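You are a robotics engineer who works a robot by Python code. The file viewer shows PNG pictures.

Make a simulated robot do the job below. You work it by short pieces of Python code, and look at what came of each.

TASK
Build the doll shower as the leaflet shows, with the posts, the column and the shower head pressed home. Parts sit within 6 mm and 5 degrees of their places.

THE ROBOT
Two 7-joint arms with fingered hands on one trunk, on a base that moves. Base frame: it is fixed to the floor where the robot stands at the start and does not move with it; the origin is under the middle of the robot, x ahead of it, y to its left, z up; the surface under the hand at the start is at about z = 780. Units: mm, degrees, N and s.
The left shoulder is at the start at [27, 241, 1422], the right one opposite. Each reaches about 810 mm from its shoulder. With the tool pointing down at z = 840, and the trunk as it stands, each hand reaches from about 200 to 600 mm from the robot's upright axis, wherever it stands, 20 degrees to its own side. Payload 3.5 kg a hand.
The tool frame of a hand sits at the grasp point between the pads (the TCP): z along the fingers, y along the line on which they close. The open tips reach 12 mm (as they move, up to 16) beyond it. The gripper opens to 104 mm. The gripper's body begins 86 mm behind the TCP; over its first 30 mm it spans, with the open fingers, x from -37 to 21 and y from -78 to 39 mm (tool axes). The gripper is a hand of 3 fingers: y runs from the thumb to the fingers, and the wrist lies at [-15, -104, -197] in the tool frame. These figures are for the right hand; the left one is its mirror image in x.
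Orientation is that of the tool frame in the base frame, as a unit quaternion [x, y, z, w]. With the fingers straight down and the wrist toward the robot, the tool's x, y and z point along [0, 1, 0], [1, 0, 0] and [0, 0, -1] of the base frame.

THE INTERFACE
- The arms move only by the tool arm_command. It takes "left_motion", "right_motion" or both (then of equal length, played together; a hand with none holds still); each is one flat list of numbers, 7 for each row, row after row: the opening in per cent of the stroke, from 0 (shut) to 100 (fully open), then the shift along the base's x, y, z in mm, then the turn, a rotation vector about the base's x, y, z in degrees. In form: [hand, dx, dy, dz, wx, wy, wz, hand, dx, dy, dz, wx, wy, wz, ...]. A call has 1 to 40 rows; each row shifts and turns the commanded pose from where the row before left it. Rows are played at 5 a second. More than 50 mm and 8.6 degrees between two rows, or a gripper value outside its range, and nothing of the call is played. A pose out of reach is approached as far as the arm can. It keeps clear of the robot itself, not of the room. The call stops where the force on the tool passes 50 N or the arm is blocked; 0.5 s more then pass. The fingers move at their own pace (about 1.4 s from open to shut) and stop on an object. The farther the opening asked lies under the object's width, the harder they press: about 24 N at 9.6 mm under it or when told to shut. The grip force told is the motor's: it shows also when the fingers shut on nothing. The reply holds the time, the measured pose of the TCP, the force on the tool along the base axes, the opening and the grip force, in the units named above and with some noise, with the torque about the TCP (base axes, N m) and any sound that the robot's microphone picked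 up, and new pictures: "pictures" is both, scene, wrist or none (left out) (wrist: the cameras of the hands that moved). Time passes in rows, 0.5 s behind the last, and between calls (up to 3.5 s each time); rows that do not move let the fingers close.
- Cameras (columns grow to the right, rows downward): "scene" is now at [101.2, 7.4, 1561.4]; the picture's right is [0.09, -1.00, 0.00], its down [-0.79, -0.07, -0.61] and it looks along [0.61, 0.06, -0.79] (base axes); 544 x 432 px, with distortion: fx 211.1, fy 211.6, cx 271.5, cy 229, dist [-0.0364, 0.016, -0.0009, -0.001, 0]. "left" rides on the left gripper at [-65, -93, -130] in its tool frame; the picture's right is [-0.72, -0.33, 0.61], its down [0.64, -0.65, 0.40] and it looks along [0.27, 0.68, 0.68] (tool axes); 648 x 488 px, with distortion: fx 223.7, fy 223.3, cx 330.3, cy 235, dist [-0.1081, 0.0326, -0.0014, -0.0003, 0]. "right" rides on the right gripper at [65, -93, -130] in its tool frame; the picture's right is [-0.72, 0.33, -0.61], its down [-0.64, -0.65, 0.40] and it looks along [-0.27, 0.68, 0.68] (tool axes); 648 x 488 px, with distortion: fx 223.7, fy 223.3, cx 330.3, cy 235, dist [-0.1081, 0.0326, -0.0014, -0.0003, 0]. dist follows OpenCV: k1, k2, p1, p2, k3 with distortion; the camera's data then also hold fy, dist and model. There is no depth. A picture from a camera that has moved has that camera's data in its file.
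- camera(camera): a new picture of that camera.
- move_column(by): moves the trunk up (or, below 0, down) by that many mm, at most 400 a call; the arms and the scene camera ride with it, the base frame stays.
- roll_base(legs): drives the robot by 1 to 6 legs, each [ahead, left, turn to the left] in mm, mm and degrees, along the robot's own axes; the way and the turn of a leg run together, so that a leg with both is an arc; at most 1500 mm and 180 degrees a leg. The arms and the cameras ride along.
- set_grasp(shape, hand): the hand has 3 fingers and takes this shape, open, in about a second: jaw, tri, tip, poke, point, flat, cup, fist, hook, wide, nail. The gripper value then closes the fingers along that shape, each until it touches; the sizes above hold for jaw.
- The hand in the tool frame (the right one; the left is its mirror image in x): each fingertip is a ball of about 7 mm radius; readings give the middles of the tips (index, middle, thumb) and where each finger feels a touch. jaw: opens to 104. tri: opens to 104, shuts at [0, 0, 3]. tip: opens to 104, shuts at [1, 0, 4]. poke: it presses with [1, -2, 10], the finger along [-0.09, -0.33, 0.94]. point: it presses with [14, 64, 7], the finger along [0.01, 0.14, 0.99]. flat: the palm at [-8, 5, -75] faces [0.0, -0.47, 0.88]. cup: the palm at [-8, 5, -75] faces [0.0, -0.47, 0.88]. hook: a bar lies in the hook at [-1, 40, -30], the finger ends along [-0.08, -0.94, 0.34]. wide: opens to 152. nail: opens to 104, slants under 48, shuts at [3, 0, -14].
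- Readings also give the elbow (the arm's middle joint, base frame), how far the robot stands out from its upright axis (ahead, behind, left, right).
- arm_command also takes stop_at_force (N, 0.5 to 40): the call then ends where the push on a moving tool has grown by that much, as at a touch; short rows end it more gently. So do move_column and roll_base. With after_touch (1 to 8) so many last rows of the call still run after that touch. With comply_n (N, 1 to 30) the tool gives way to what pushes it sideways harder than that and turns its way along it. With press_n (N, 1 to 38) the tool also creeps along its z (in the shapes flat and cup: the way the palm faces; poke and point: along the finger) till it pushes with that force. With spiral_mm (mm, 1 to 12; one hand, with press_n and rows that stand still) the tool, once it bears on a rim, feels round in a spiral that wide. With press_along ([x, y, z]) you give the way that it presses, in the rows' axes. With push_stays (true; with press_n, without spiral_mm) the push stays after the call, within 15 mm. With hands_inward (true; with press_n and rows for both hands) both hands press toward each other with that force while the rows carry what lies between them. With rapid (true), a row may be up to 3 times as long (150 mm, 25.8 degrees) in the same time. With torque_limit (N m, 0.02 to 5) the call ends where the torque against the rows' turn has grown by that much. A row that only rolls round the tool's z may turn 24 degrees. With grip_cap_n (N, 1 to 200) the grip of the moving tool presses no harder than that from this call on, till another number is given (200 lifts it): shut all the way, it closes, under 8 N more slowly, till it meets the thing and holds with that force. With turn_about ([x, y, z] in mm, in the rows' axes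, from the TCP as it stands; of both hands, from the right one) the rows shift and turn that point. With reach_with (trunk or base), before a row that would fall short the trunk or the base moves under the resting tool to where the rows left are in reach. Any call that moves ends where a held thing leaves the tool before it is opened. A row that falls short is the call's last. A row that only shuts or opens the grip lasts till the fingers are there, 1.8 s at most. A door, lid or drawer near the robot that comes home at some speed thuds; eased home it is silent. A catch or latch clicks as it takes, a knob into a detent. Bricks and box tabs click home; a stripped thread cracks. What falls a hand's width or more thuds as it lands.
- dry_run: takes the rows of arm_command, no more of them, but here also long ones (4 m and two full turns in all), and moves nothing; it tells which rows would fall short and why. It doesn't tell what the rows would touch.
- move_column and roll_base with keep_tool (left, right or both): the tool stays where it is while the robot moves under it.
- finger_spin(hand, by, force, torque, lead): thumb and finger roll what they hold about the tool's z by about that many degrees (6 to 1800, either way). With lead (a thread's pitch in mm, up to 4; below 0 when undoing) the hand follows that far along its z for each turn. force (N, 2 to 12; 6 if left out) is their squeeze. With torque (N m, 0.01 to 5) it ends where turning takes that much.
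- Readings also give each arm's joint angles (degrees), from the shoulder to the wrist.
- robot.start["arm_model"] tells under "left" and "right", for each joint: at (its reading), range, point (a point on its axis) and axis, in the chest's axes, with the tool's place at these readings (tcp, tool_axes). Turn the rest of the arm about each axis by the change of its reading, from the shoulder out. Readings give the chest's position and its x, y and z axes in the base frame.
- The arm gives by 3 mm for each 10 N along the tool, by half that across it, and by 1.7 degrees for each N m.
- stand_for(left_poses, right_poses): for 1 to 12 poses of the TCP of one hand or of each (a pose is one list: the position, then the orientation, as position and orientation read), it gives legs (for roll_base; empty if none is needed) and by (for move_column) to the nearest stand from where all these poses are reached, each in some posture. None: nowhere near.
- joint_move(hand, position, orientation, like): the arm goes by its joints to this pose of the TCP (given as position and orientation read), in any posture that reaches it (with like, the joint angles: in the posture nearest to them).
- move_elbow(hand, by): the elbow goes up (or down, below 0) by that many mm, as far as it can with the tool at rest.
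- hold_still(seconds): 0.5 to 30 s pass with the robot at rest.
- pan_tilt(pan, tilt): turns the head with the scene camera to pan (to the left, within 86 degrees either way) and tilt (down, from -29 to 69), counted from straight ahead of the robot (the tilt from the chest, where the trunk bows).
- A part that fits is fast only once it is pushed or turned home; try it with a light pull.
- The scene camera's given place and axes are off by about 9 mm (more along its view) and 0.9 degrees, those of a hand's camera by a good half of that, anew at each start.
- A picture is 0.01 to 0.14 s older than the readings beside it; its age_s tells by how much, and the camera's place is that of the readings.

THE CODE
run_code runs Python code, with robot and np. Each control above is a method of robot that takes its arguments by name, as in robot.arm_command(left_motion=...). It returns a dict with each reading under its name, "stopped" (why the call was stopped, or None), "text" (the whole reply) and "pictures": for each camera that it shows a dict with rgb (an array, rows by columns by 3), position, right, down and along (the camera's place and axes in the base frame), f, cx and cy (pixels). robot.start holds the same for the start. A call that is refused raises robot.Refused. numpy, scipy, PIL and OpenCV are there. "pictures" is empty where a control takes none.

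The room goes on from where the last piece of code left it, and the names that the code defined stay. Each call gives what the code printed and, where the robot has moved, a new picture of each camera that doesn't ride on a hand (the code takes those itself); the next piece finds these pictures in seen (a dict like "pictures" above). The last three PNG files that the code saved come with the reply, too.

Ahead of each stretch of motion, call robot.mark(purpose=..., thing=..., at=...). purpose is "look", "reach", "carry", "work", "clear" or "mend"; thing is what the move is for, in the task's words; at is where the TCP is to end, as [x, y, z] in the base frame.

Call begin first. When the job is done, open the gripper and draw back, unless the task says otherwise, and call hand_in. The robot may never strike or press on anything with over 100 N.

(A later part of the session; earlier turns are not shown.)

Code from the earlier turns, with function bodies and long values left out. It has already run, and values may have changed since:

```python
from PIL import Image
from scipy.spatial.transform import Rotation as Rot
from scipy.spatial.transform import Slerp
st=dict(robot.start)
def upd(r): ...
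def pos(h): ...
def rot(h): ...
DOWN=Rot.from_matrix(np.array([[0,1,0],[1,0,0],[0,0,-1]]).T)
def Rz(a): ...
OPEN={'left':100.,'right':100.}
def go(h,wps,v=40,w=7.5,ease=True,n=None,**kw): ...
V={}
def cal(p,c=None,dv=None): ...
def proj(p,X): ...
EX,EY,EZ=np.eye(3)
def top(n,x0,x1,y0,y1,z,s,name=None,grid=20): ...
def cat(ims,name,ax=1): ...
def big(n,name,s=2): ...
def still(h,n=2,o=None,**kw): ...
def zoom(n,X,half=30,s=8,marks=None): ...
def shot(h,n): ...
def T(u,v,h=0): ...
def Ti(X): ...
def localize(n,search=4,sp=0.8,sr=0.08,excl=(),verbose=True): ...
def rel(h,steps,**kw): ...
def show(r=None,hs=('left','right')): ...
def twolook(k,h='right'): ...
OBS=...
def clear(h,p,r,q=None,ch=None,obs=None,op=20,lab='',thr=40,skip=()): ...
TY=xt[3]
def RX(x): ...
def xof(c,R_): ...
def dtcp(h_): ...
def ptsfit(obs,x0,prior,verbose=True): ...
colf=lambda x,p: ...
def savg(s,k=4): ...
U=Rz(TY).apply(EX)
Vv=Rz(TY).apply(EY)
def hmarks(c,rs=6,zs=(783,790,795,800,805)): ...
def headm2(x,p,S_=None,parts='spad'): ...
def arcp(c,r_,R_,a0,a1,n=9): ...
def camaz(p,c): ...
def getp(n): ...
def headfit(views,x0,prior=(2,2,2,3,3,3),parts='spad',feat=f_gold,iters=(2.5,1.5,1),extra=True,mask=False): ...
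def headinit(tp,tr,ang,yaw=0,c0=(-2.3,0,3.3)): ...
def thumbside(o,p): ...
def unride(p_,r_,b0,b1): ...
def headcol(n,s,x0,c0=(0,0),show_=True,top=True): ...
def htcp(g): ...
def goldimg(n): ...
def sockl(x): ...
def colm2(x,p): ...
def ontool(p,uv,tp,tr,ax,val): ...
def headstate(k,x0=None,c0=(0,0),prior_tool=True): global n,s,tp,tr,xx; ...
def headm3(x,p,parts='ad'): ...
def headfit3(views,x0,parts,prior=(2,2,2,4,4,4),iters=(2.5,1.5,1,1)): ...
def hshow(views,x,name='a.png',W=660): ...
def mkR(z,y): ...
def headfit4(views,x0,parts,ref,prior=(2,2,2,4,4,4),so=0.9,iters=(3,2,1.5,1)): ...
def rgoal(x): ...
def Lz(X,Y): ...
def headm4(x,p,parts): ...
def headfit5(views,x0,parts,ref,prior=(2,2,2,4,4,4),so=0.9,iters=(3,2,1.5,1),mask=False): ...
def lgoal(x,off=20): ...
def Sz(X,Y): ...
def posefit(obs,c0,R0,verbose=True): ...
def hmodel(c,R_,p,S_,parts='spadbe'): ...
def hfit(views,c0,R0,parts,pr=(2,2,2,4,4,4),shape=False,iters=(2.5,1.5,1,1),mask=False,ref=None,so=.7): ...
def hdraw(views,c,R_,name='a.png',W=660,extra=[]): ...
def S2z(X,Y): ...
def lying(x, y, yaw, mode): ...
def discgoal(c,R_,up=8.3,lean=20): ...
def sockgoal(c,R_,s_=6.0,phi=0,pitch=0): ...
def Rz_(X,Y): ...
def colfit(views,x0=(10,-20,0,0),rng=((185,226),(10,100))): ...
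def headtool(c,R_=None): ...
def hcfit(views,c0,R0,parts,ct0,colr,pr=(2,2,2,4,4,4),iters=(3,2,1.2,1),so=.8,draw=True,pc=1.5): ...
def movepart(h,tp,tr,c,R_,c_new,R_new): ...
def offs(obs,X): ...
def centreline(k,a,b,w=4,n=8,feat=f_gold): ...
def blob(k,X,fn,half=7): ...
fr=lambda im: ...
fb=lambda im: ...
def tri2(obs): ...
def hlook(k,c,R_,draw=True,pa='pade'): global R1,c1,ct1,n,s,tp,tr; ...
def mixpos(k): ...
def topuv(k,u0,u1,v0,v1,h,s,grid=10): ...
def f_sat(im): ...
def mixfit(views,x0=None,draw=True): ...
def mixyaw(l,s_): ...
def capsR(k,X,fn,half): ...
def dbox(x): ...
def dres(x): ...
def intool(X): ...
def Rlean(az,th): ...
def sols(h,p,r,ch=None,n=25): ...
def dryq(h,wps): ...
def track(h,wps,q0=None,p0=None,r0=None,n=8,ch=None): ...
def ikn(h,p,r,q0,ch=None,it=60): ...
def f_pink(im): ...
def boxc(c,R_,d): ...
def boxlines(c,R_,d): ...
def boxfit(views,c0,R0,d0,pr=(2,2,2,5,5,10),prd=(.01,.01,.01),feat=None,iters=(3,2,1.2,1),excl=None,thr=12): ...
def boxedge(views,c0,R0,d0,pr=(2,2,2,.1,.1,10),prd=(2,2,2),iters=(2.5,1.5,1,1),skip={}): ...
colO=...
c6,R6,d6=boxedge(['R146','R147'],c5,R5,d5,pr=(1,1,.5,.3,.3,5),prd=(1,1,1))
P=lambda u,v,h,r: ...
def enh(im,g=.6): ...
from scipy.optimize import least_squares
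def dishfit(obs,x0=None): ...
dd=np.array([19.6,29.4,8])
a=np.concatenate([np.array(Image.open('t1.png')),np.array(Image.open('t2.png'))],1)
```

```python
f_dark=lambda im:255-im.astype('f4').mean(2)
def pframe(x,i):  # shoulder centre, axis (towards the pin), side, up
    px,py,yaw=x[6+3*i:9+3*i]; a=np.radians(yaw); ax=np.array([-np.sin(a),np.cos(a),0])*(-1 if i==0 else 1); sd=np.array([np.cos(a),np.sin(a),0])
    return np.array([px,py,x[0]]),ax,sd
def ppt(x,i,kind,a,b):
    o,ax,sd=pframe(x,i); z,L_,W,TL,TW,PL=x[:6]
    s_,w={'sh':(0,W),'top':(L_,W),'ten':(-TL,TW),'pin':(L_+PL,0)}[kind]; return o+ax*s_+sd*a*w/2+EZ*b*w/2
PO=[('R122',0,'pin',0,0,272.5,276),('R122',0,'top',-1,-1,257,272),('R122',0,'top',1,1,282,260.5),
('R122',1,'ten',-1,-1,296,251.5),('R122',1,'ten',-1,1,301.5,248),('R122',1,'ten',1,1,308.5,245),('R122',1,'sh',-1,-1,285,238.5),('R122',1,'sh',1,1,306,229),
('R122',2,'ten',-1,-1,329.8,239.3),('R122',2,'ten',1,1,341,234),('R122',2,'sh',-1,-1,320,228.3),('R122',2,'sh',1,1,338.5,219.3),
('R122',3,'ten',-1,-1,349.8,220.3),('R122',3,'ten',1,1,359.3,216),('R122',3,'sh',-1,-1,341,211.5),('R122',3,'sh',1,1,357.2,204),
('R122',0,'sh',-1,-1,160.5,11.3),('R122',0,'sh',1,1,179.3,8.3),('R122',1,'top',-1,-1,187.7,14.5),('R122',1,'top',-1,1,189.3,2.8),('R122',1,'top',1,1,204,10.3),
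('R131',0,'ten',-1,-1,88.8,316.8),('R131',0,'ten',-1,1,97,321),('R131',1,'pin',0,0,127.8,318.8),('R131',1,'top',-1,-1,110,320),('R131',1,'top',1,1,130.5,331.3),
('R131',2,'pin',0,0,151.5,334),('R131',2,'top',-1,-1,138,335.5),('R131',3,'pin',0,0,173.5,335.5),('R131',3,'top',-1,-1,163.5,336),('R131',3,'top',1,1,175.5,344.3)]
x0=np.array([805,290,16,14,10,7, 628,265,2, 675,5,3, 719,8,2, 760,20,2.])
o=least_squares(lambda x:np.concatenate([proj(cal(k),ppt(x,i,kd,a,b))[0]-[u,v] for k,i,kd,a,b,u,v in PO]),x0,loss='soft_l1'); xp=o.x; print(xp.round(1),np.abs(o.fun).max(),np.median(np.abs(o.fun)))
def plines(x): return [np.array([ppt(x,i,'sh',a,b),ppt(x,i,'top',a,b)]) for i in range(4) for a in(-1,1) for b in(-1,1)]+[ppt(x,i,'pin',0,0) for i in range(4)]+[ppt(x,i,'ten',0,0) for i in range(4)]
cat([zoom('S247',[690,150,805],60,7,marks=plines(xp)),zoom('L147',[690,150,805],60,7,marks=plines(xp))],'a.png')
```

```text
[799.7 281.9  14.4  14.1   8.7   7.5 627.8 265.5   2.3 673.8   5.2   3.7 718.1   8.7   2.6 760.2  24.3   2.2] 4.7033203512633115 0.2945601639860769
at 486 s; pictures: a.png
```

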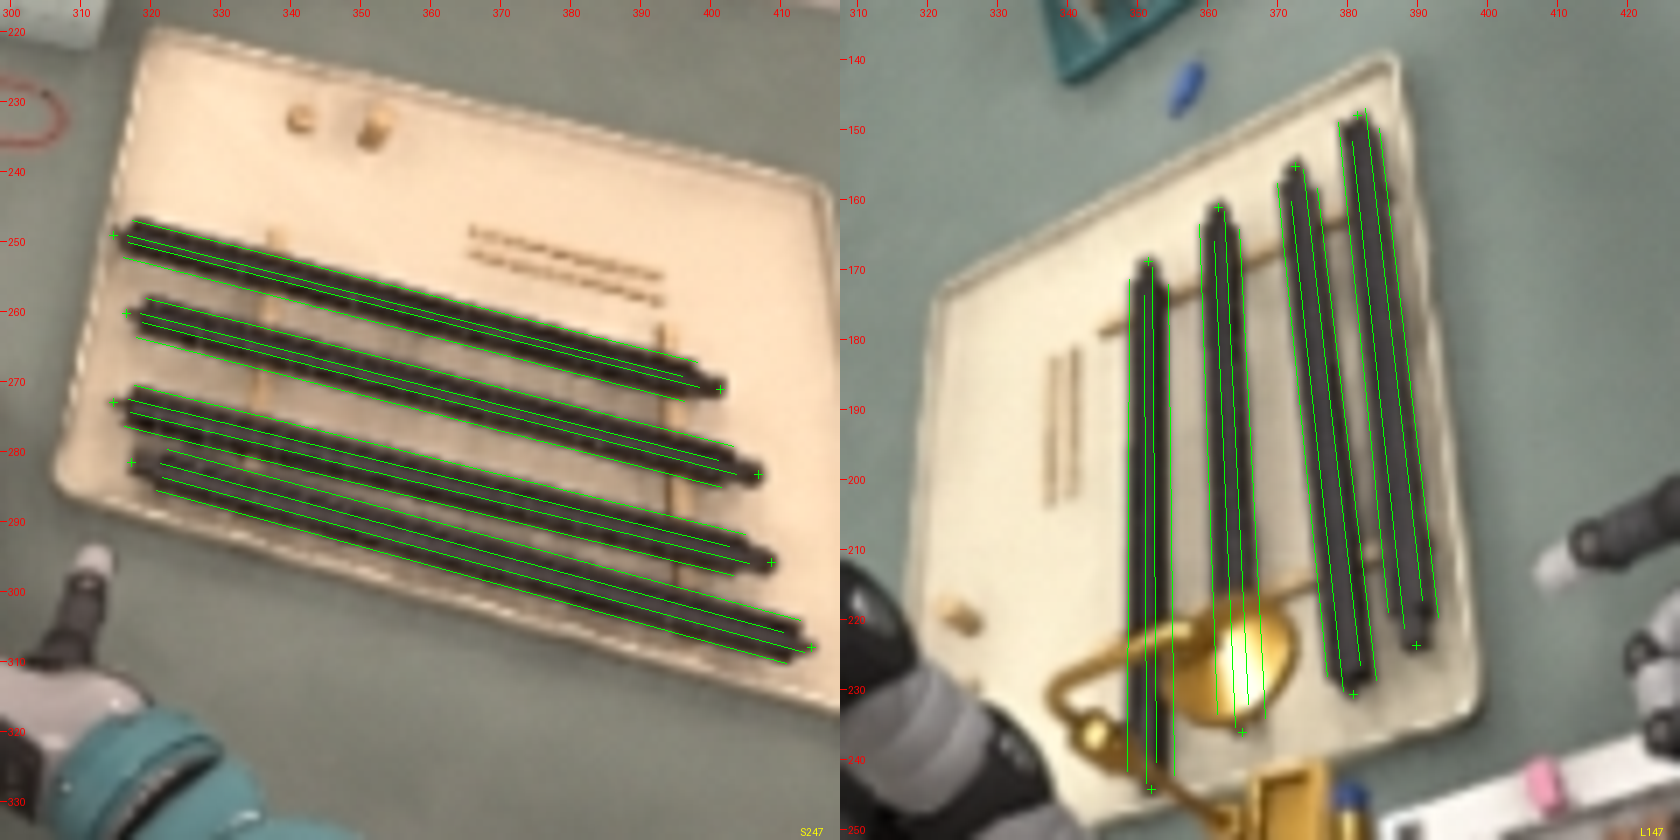

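```python
import time
def postgrip(i,s_):
    o,ax,sd=pframe(xp,i); return o+ax*s_+[0,0,3.5], Rz(xp[8+3*i])*DOWN
pB,RB=postgrip(1,135); print(pB)
p0=pos('right'); r0=rot('right'); sl=Slerp([0,1],Rot.concatenate([r0,RB]))
wp=[(p0+3.5*Vv,r0,40,5),(p0+3.5*Vv-45*U,r0,40),(np.array([560,300,950.]),sl(.4),50),(pB+[-8,0,70],RB,50)]
for p,r,*_ in wp: clear('right',p,r,obs={**OBS,'col':colO},op=50,thr=40)
q=track('right',wp+[(pB,RB)]); print(dryq('right',wp+[(pB,RB)]))
RP=mkR(Vv,U); pP=T(72,-72,135)-RP.apply([0,0,3.5])
sl2=Slerp([0,1],Rot.concatenate([RB,RP]))
w2=[(pB+[0,0,40],RB),(np.array([655,190,930.]),sl2(.4)),(np.array([640,280,975.]),sl2(.9)),(pP+[0,0,25],RP),(pP,RP)]
q=track('right',w2,q0=q,p0=pB,r0=RB); clear('right',pP,RP,q=q,obs={**OBS,'col':colO},op=40,thr=60)
print(dryq('right',wp+[(pB,RB)]+w2))
```

```text
[664.97 139.91 803.21]
   clear  ['column-index 24', 'col-index 6'] lowest cam 957
   clear  ['col-index 32'] lowest cam 957
   clear  [] lowest index2 965
   clear  [] lowest middle 888
    [580. 424. 974.] [ 28.  18. -73. 116. -24. -63. -12.] e 0 elb [ 417.   42. 1041.]
    [535. 419. 974.] [ 16.  16. -69. 121. -31. -64. -20.] e 0 elb [ 359.   43. 1017.]
    [560. 300. 950.] [ -1.  19. -47. 130. -31. -68.   1.] e 0 elb [ 286.    2. 1012.]
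    [657. 140. 873.] [  2.  22. -11. 113.   4. -73.  30.] e 0 elb [ 317.  -23. 1023.]
    [665. 140. 803.] [  3.  24. -18.  98.   2. -59.  36.] e 0 elb [ 325.  -29. 1026.]
every row is in reach
    [665. 140. 843.] [  5.  30. -21. 106.   6. -66.  40.] e 0 elb [ 338.  -50. 1039.]
    [655. 190. 930.] [ -0.  39. -11. 113.  44. -49.  43.] e 0 elb [ 330. -101. 1067.]
    [640. 280. 975.] [ -2.  23.  -9.  98. 101. -34.   3.] e 0 elb [ 300.  -34. 1025.]
    [633. 356. 963.] [  1.   6.  -7.  87. 102. -39.  -9.] e 0 elb [ 292.   56. 1003.]
    [633. 356. 938.] [  2.   3.  -5.  81. 106. -42. -16.] e 0 elb [ 295.   67. 1003.]
   clear  ['col-thumb 40'] lowest fore 870
every row is in reach
at 486 s; pictures: scene
```

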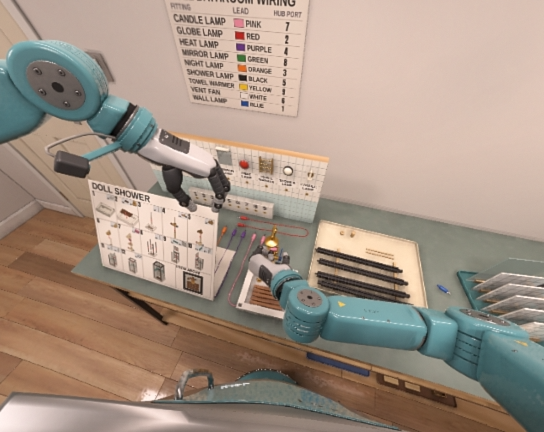

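```python
robot.mark(purpose='clear',thing='soap dish',at=[float(x) for x in wp[1][0]])
go('right',wp[:2],v=14)
robot.mark(purpose='reach',thing='post',at=[float(x) for x in pB])
go('right',[wp[2],(pB+[-3,0,55],RB,50)],v=40)
upd(robot.set_grasp(shape='jaw',hand='right')); OPEN['right']=100; show(hs=['right'])
n,s,tp,tr=twolook(156)
pl=shot('left','L156'); localize('L156')
big(n,'a.png',2)
cat([zoom('L156',T(35,0,174),15,28),zoom(s,T(35,0,174),15,28)],'b.png')
```

```text
t 487.0 stopped None
right [536.1 417.4 973.1] rv [-46.94 -47.13  81.17] F [0.7, 0.6, -0.2] M [0.01, -0.01, -0.04] w 41.0 gf 0.1 J [36.7, 19.8, -88.1, 120.4, -27.5, -73.6, 0.3]
t 490.4 stopped None
right [664.3 140.9 859.4] rv [0.41 0.08 3.65] F [0.1, 0.3, 0.1] M [-0.01, -0.02, 0.02] w 50.5 gf 0.0 J [16.9, 45.8, -41.7, 108.7, 11.2, -65.5, 60.5]
t 491.3 stopped None
right [661.9 140.  860.2] rv [0.32 0.16 3.56] F [0.4, 0.2, -0.2] M [0.0, 0.0, -0.03] w 96.9 gf 0.1 J [16.8, 45.9, -41.7, 108.9, 11.0, -65.6, 60.6]
loc R156 17 med 0.38 [ 0.39  0.75  0.66 -0.02  0.04  0.06] sd [0.35 0.27 0.21]
loc S256 365 med 0.1 [ 0.2  -0.09  0.02 -0.01 -0.01 -0.01] sd [0.3  0.28 0.16]
loc L156 197 med 0.19 [ 1.55 -0.3   0.72  0.02  0.05 -0.01] sd [0.21 0.25 0.14]
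at 491 s; pictures: scene, a.png, b.png
```

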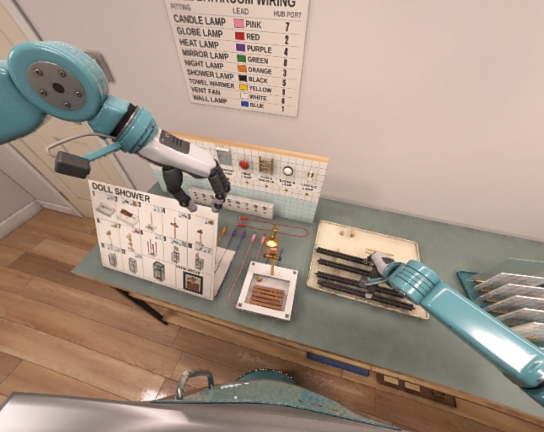

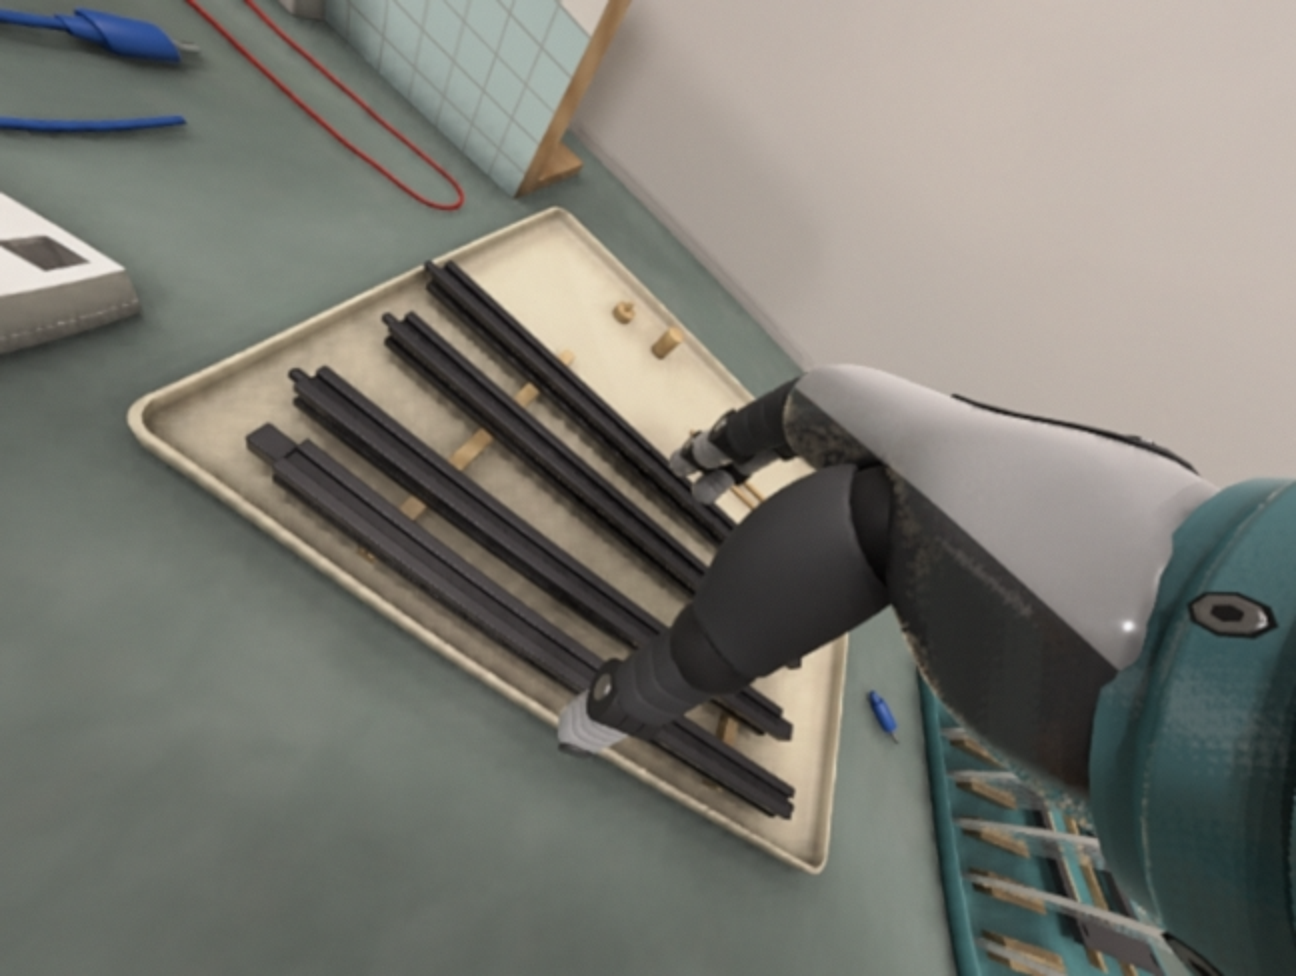

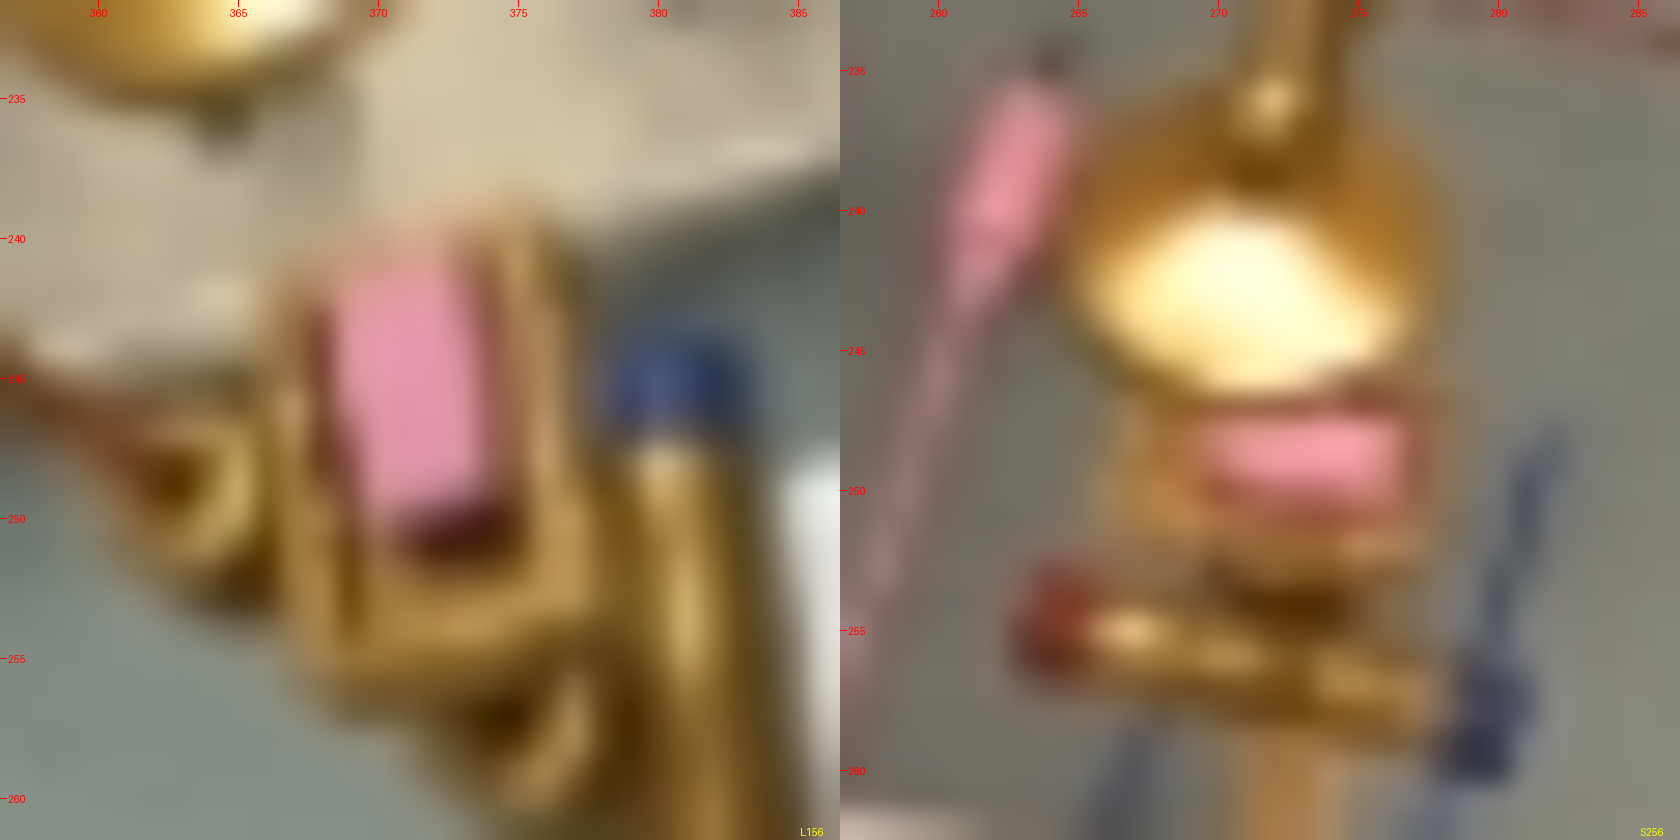

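```python
obsD=[('L156',(1,-1,1),(365.3,241.3)),('L156',(-1,-1,1),(375.4,238.0)),('L156',(-1,1,1),(377.8,253.4)),('L156',(1,1,1),(366.9,256.0)),('L156',(1,1,-1),(368.8,257.6)),
 ('R155',(-1,1,-1),(329.3,258.5)),('R155',(-1,1,1),(337.7,261.3)),('R155',(-1,-1,-1),(315.2,290.3)),('R155',(-1,-1,1),(324.8,294.2)),('R155',(1,-1,-1),(314.8,300.5)),('R155',(1,-1,1),(323.3,304))]
xD2,cd2,Rd2=dishfit(obsD)
cS,RS,dS=boxedge(['L156','R155','S256'],cd2+[0,0,2.5]-2.5*Vv,Rz(TY-90),d6,pr=(2,2,.5,1,1,5),prd=(.1,.1,.1),iters=(1.5,1,1))
print(Ti(cS),(Rz(90-TY)*RS).as_euler('zyx',degrees=True)); print(mixpos(156))
mk=boxlines(cd2,Rd2,dd)+boxlines(cS,RS,dS)
cat([zoom('L156',T(35,0,174),15,20,marks=mk),zoom(s,T(35,0,174),15,20,marks=mk),enh(zoom('R155',T(35,0,174),30,10,marks=mk))],'a.png')
cat([topuv('L156',15,65,-30,30,176,12),topuv(s,15,65,-30,30,176,12)],'b.png')
```

```text
dish [ 36.31  -0.72 169.09   0.25  -0.05  -3.83] sd [0.22 0.13 0.11 0.53 0.43 0.63] res 0.61
fit [587.86 424.97 973.83   0.8    1.2    3.62  17.1    9.28   9.4 ] sd [0.17 0.13 0.09 0.55 1.02 1.48 0.25 0.12 0.18] n 159 med 0.18
[ 34.55  -2.46 171.26] [ 3.63  0.89 -1.14]
(array([ 37.03,  -0.84, 128.93]), np.float64(87.5))
at 491 s; pictures: a.png, b.png
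```

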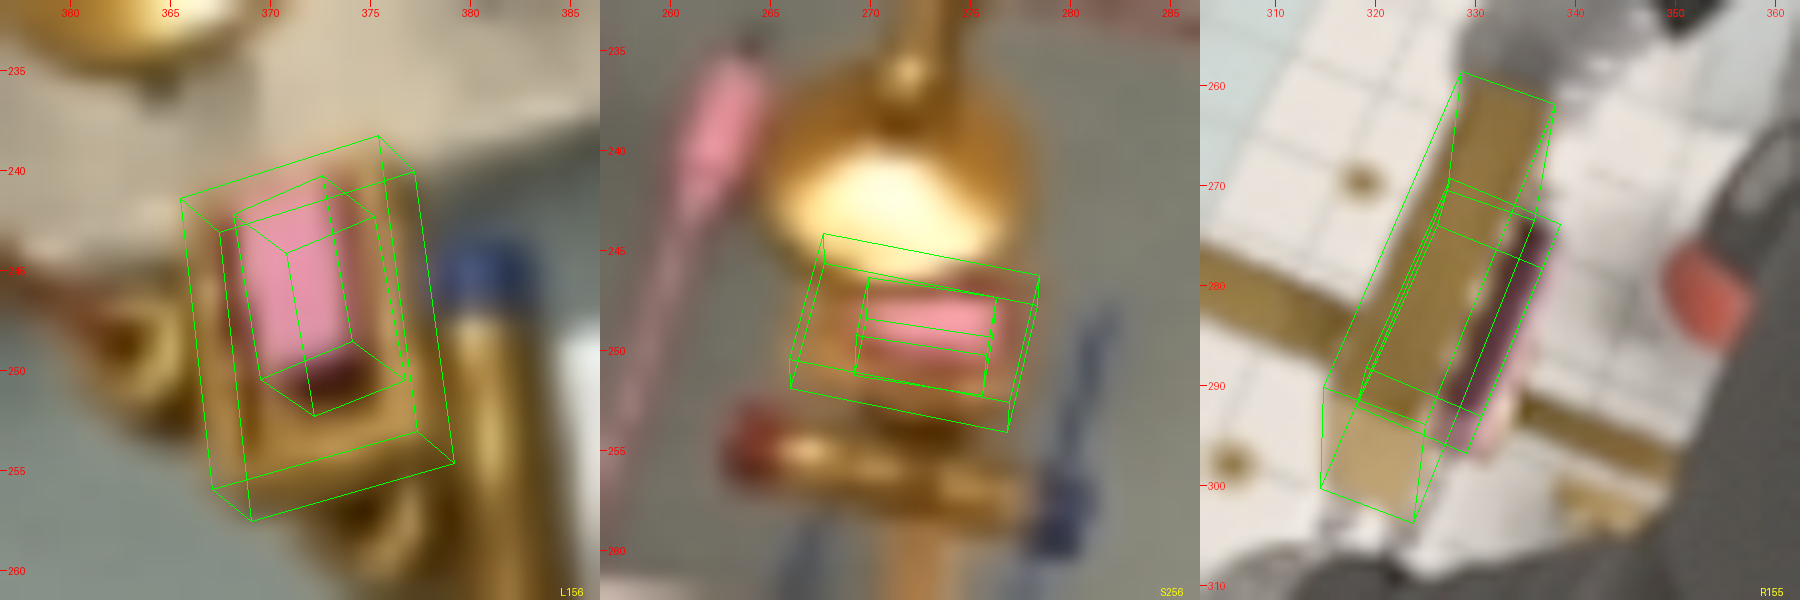

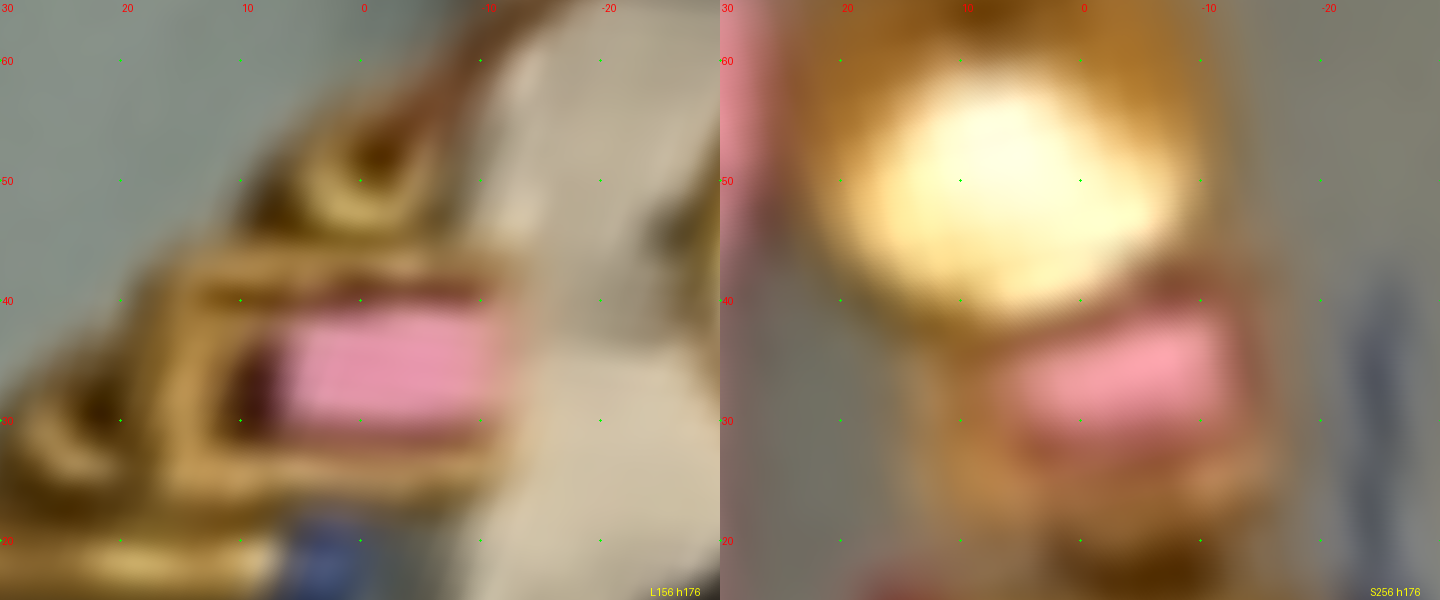

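```python
cat([enh(zoom(n,(160,200),50,9,marks=plines(xp)),.6),enh(zoom(n,(375,375),50,9,marks=plines(xp)),.6)],'a.png')
print(tp,pos('right'),st['right_position'],st['right_fingertips'])
```

```text
[661.53 140.51 858.29] [661.53 140.51 858.29] [661.53 140.51 858.29] [[5.1, 57.4, 3.1], [-10.8, 54.6, 4.6], [0.2, -59.3, 2.4]]
at 491 s; pictures: a.png
```

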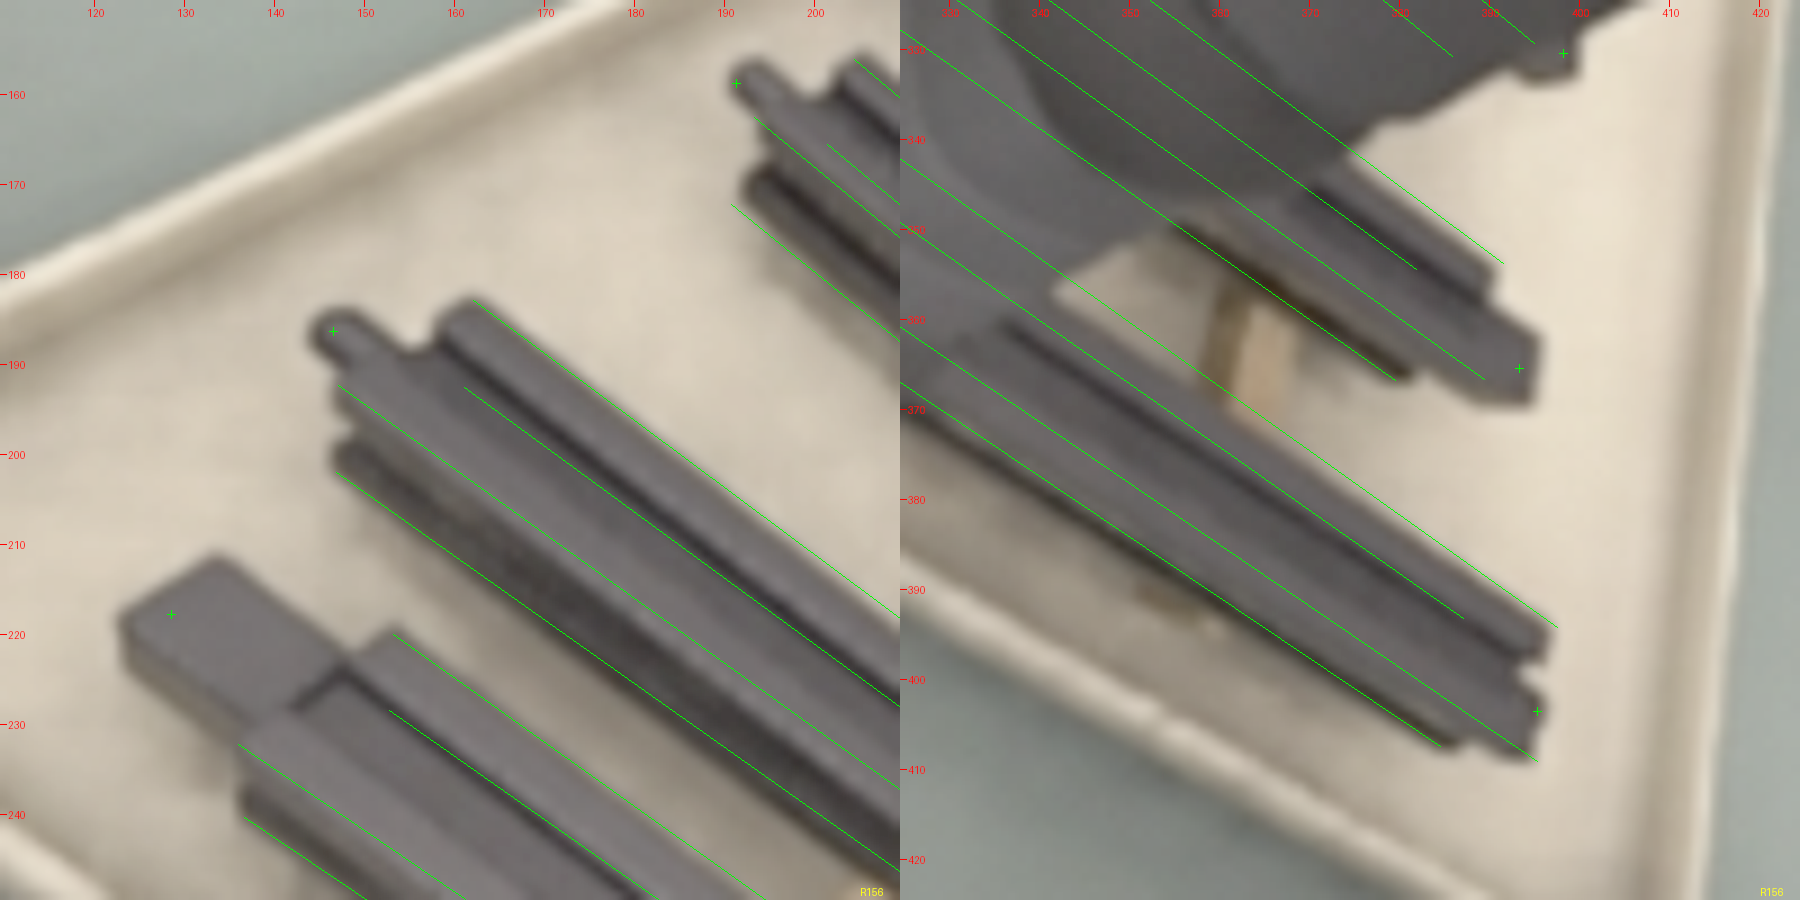

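```python
r=go('right',[(pB+[1,0,30],RB,30),(pB+[1,0,15],RB,20)],v=10,grip_cap_n=200)
still('right',1)
n,s,tp,tr=twolook(157)
tips=[tp+tr.apply(x) for x in st['right_fingertips']]; print(st['right_fingertips'],np.round(tips,1))
pl=shot('left','L157'); localize('L157')
cat([enh(zoom(n,tp,60,7,marks=plines(xp)+tips),.6),enh(zoom('L157',tp,20,21,marks=plines(xp)+tips),.6)],'a.png')
```

```text
t 493.1 stopped None
right [667.7 140.2 819. ] rv [-0.24  0.08  3.56] F [-0.3, -0.4, 0.1] M [-0.01, 0.03, 0.01] w 23.0 gf 0.1 J [16.0, 42.2, -43.1, 100.8, 7.2, -59.7, 60.5]
t 493.6 stopped None
right [667.6 140.2 819.1] rv [-0.24 -0.08  3.56] F [-0.1, 1.2, 0.4] M [-0.01, -0.01, -0.04] w 20.4 gf 0.1 J [16.0, 42.2, -43.1, 100.8, 7.2, -59.7, 60.5]
loc R157 15 med 0.64 [0.03 0.63 1.07 0.1  0.01 0.1 ] sd [0.34 0.23 0.2 ]
loc S257 364 med 0.1 [ 0.2  -0.03  0.06 -0.   -0.01 -0.01] sd [0.3  0.29 0.15]
[[6.2, 17.3, 4.5], [-11.4, 17.7, 4.0], [-0.1, -17.8, 3.1]] [[683.2 147.6 813.9]
 [684.7 130.1 814.4]
 [648.6 139.1 815.2]]
loc L157 193 med 0.2 [ 1.53 -0.28  0.73  0.02  0.05 -0.02] sd [0.21 0.25 0.14]
at 494 s; pictures: scene, a.png
```

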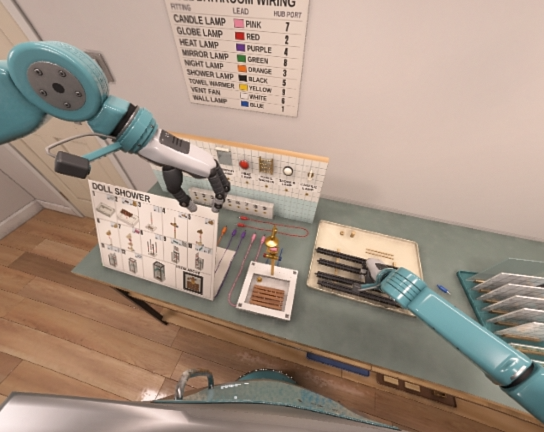

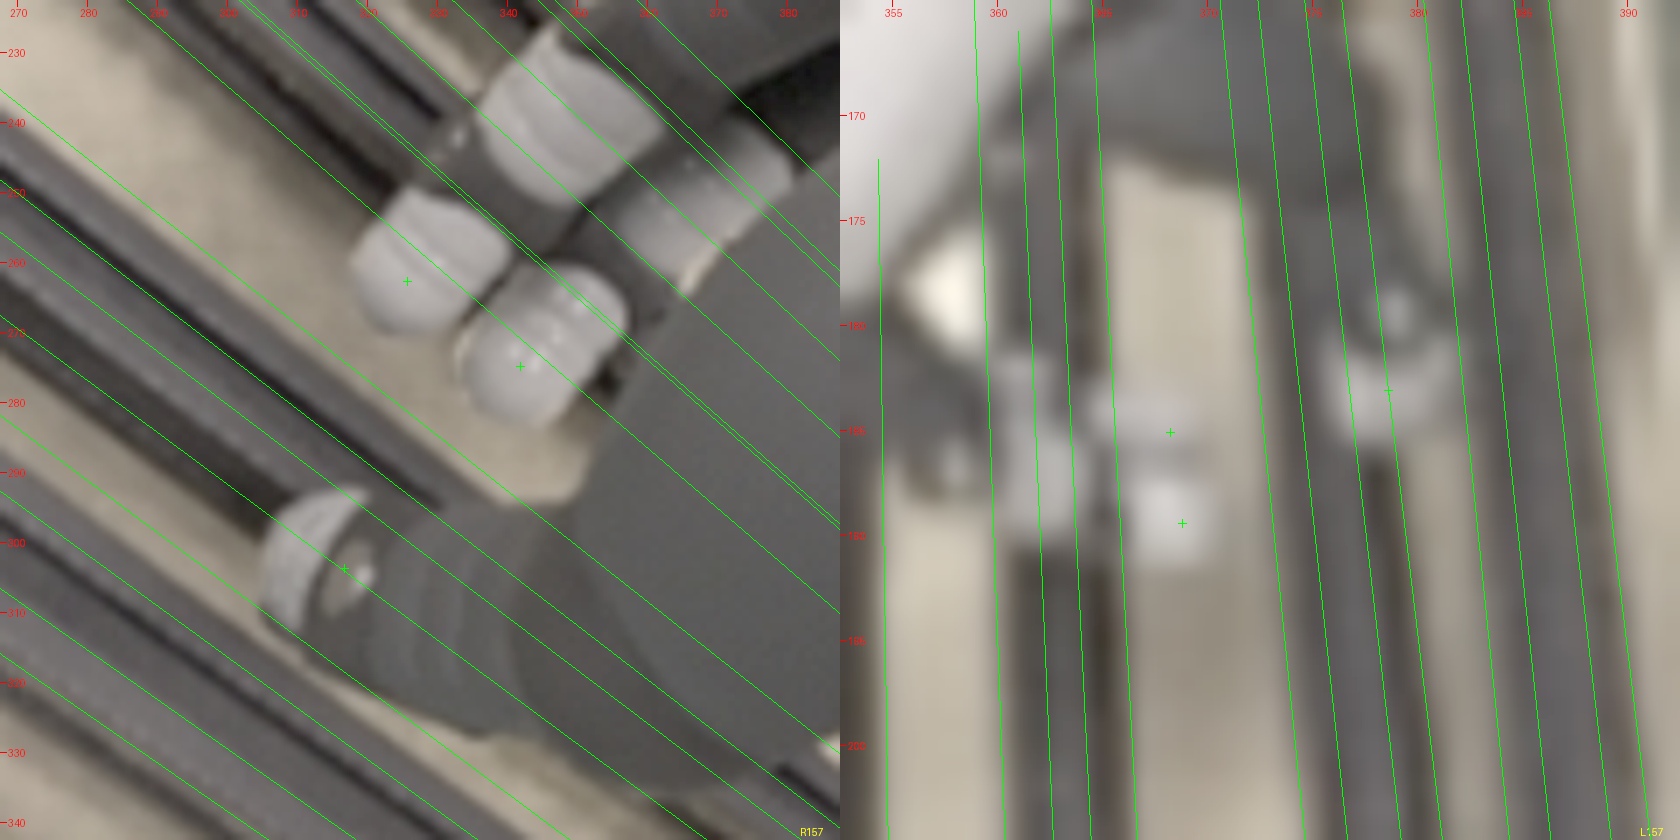

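```python
r=go('right',[(pB+[2.3,0,.3],RB,20)],v=5,stop_at_force=3)
if not r['stopped']:
    rel('right',[(-1,0,0)])
    OPEN['right']=0
    r=rel('right',[(-.5,0,0),(0,0,0),(0,0,0),(0,0,0)])
n,s,tp,tr=twolook(158)
tips=[tp+tr.apply(x) for x in st['right_fingertips']]; print(st['right_fingertips'],np.round(tips,1))
Image.fromarray(enh(np.array(Image.fromarray(V[n]['rgb']).resize((1296,976),Image.BICUBIC)),.7)).save('a.png')
cat([enh(zoom(n,tp,60,7,marks=plines(xp)+tips),.6)],'b.png')
```

```text
t 494.7 stopped None
right [667.6 139.1 804.1] rv [-0.24  0.08  3.56] F [0.5, 0.9, -0.1] M [-0.03, -0.01, -0.01] w 20.1 gf 0.0 J [15.7, 40.9, -43.4, 97.5, 6.0, -57.2, 60.5]
  touch right [None, [-11.9, 40.0, -3.6], None] tips [[6.2, 17.3, 4.5], [-11.5, 16.8, 3.7], [-0.1, -17.8, 3.1]]
t 495.2 stopped None
right [666.2 138.7 804.4] rv [-0.24 -0.08  3.56] F [1.1, 0.3, -0.6] M [-0.01, 0.03, 0.01] w 20.1 gf 0.0 J [15.5, 41.0, -43.3, 97.7, 5.9, -57.2, 60.6]
t 496.6 stopped None
right [666.3 139.8 803.9] rv [-0.24 -0.08  3.56] F [-0.8, 0.2, -0.3] M [-0.01, 0.0, -0.04] w 8.8 gf 23.6 J [15.5, 40.8, -43.4, 97.8, 5.8, -57.4, 60.7]
  touch right [[8.8, 6.9, 3.5], [-11.1, 7.5, 4.0], [-0.5, -8.4, 1.3]] tips [[8.3, 11.2, 3.2], [-10.6, 11.8, 3.8], [-0.1, -13.6, 3.1]]
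loc R158 14 med 1.34 [ 0.71  0.79  0.32  0.03  0.02 -0.01] sd [0.43 0.42 0.56]
loc S258 362 med 0.1 [ 0.24 -0.07  0.02 -0.01 -0.01 -0.01] sd [0.3  0.29 0.16]
[[8.3, 11.2, 3.2], [-10.6, 11.8, 3.8], [-0.1, -13.6, 3.1]] [[676.9 148.5 800.8]
 [678.8 129.7 800.3]
 [652.7 138.5 801. ]]
at 497 s; pictures: scene, a.png, b.png
```

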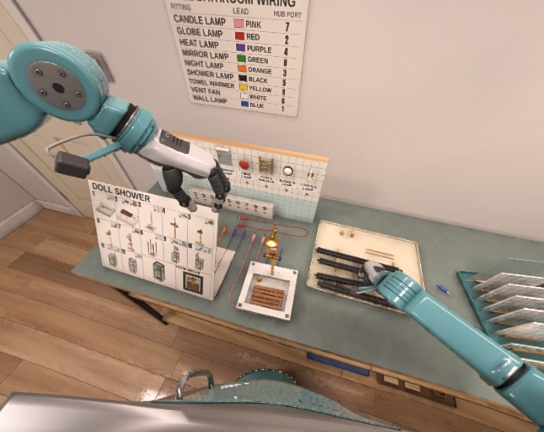

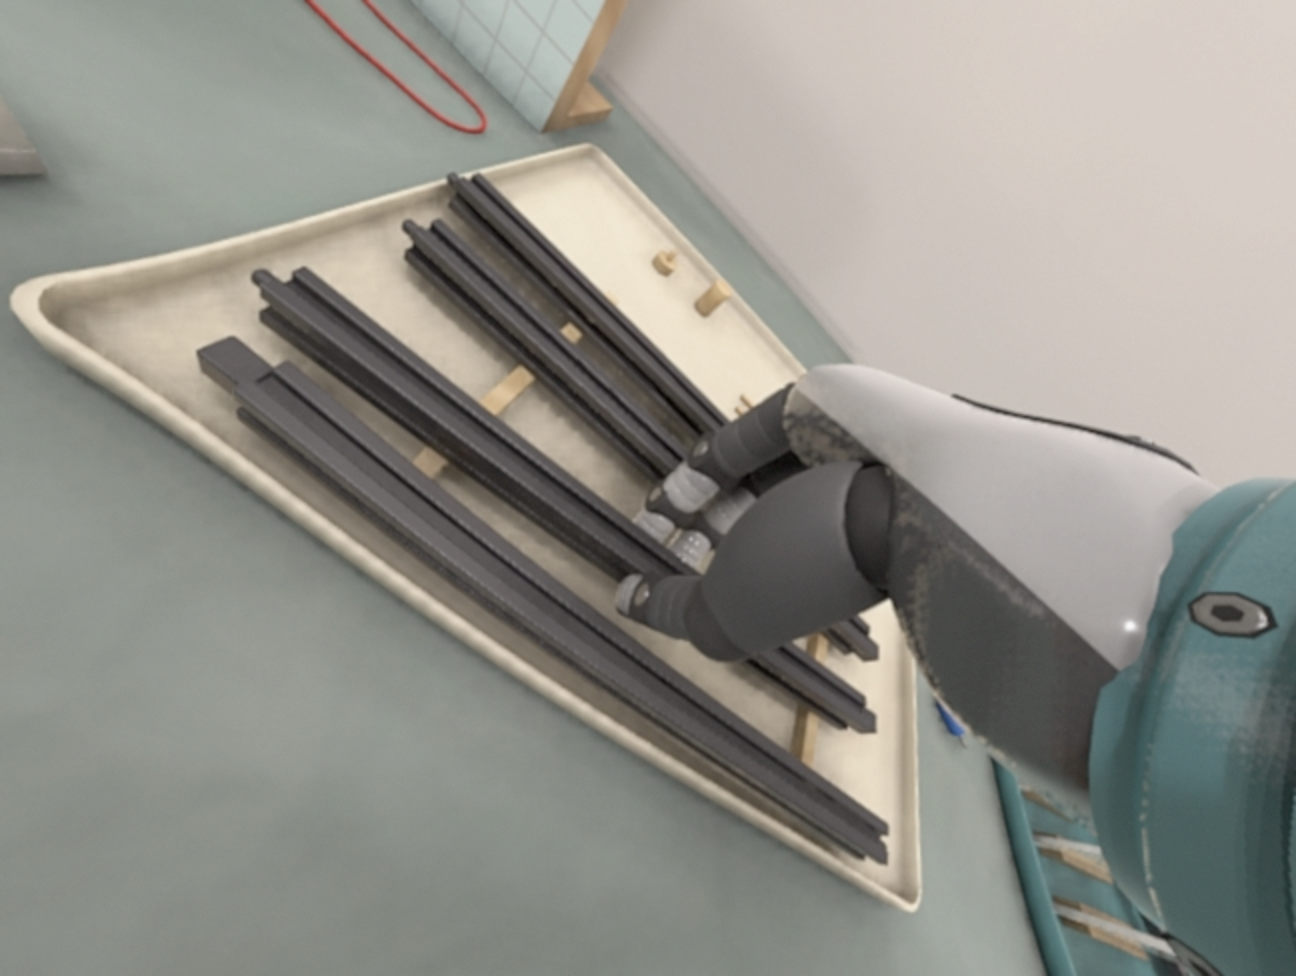

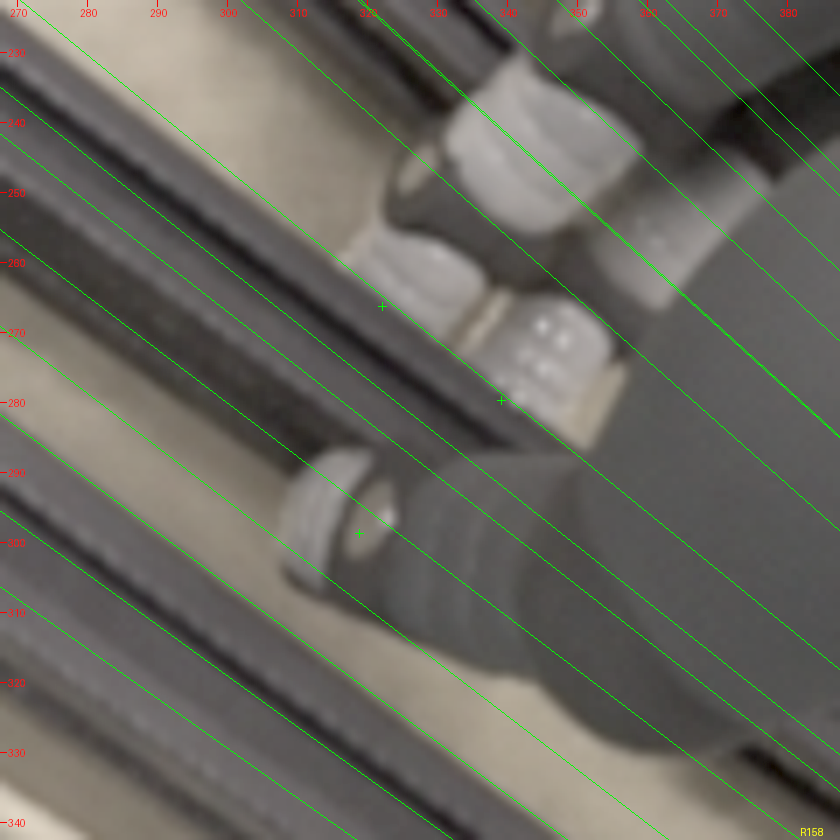

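```python
def holeP(u,v,s_,R_,gy=-1.,gz=3.3,sg=1): return T(u,v,s_)-R_.apply([0,gy,gz])
pP=holeP(72,-72,135,RP)
w2=[(pos('right')+[0,0,30],RB,0,12),(np.array([657,185,925.]),sl2(.38),0),(np.array([642,275,975.]),sl2(.88),0),(pP+[0,0,24],RP,0)]
print(dryq('right',w2))
robot.mark(purpose='carry',thing='post',at=[float(x) for x in pP])
r=go('right',w2,v=32,w=7)
n,s,tp,tr=twolook(159)
pl=shot('left','L159'); localize('L159')
Image.fromarray(enh(np.array(Image.fromarray(V[n]['rgb']).resize((1296,976),Image.BICUBIC)),.7)).save('a.png')
cat([enh(zoom(n,T(72,-72,8),30,12),.6),enh(zoom('L159',T(72,-72,8),18,20),.6)],'b.png')
```

```text
every row is in reach
t 500.7 stopped None
right [633.4 355.9 962. ] rv [90.3   5.05  5.14] F [-0.6, 0.3, -0.8] M [-0.01, 0.0, -0.02] w 9.4 gf 23.8 J [35.5, 40.7, -79.5, 86.4, 61.7, 30.4, 75.8]
  touch right [[6.9, 7.4, 2.6], [-11.6, 8.1, 2.1], [1.0, -8.3, 2.0]] tips [[6.8, 10.7, 4.3], [-10.6, 11.8, 3.8], [0.9, -11.4, 2.2]]
loc R159 148 med 0.08 [ 2.18 -0.15 -0.17 -0.12  0.   -0.04] sd [0.17 0.23 0.11]
loc S259 350 med 0.09 [ 0.13 -0.1   0.04 -0.01 -0.01 -0.01] sd [0.3  0.28 0.16]
loc L159 192 med 0.18 [ 1.66 -0.25  0.72  0.02  0.04 -0.01] sd [0.21 0.24 0.14]
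at 501 s; pictures: scene, a.png, b.png
```

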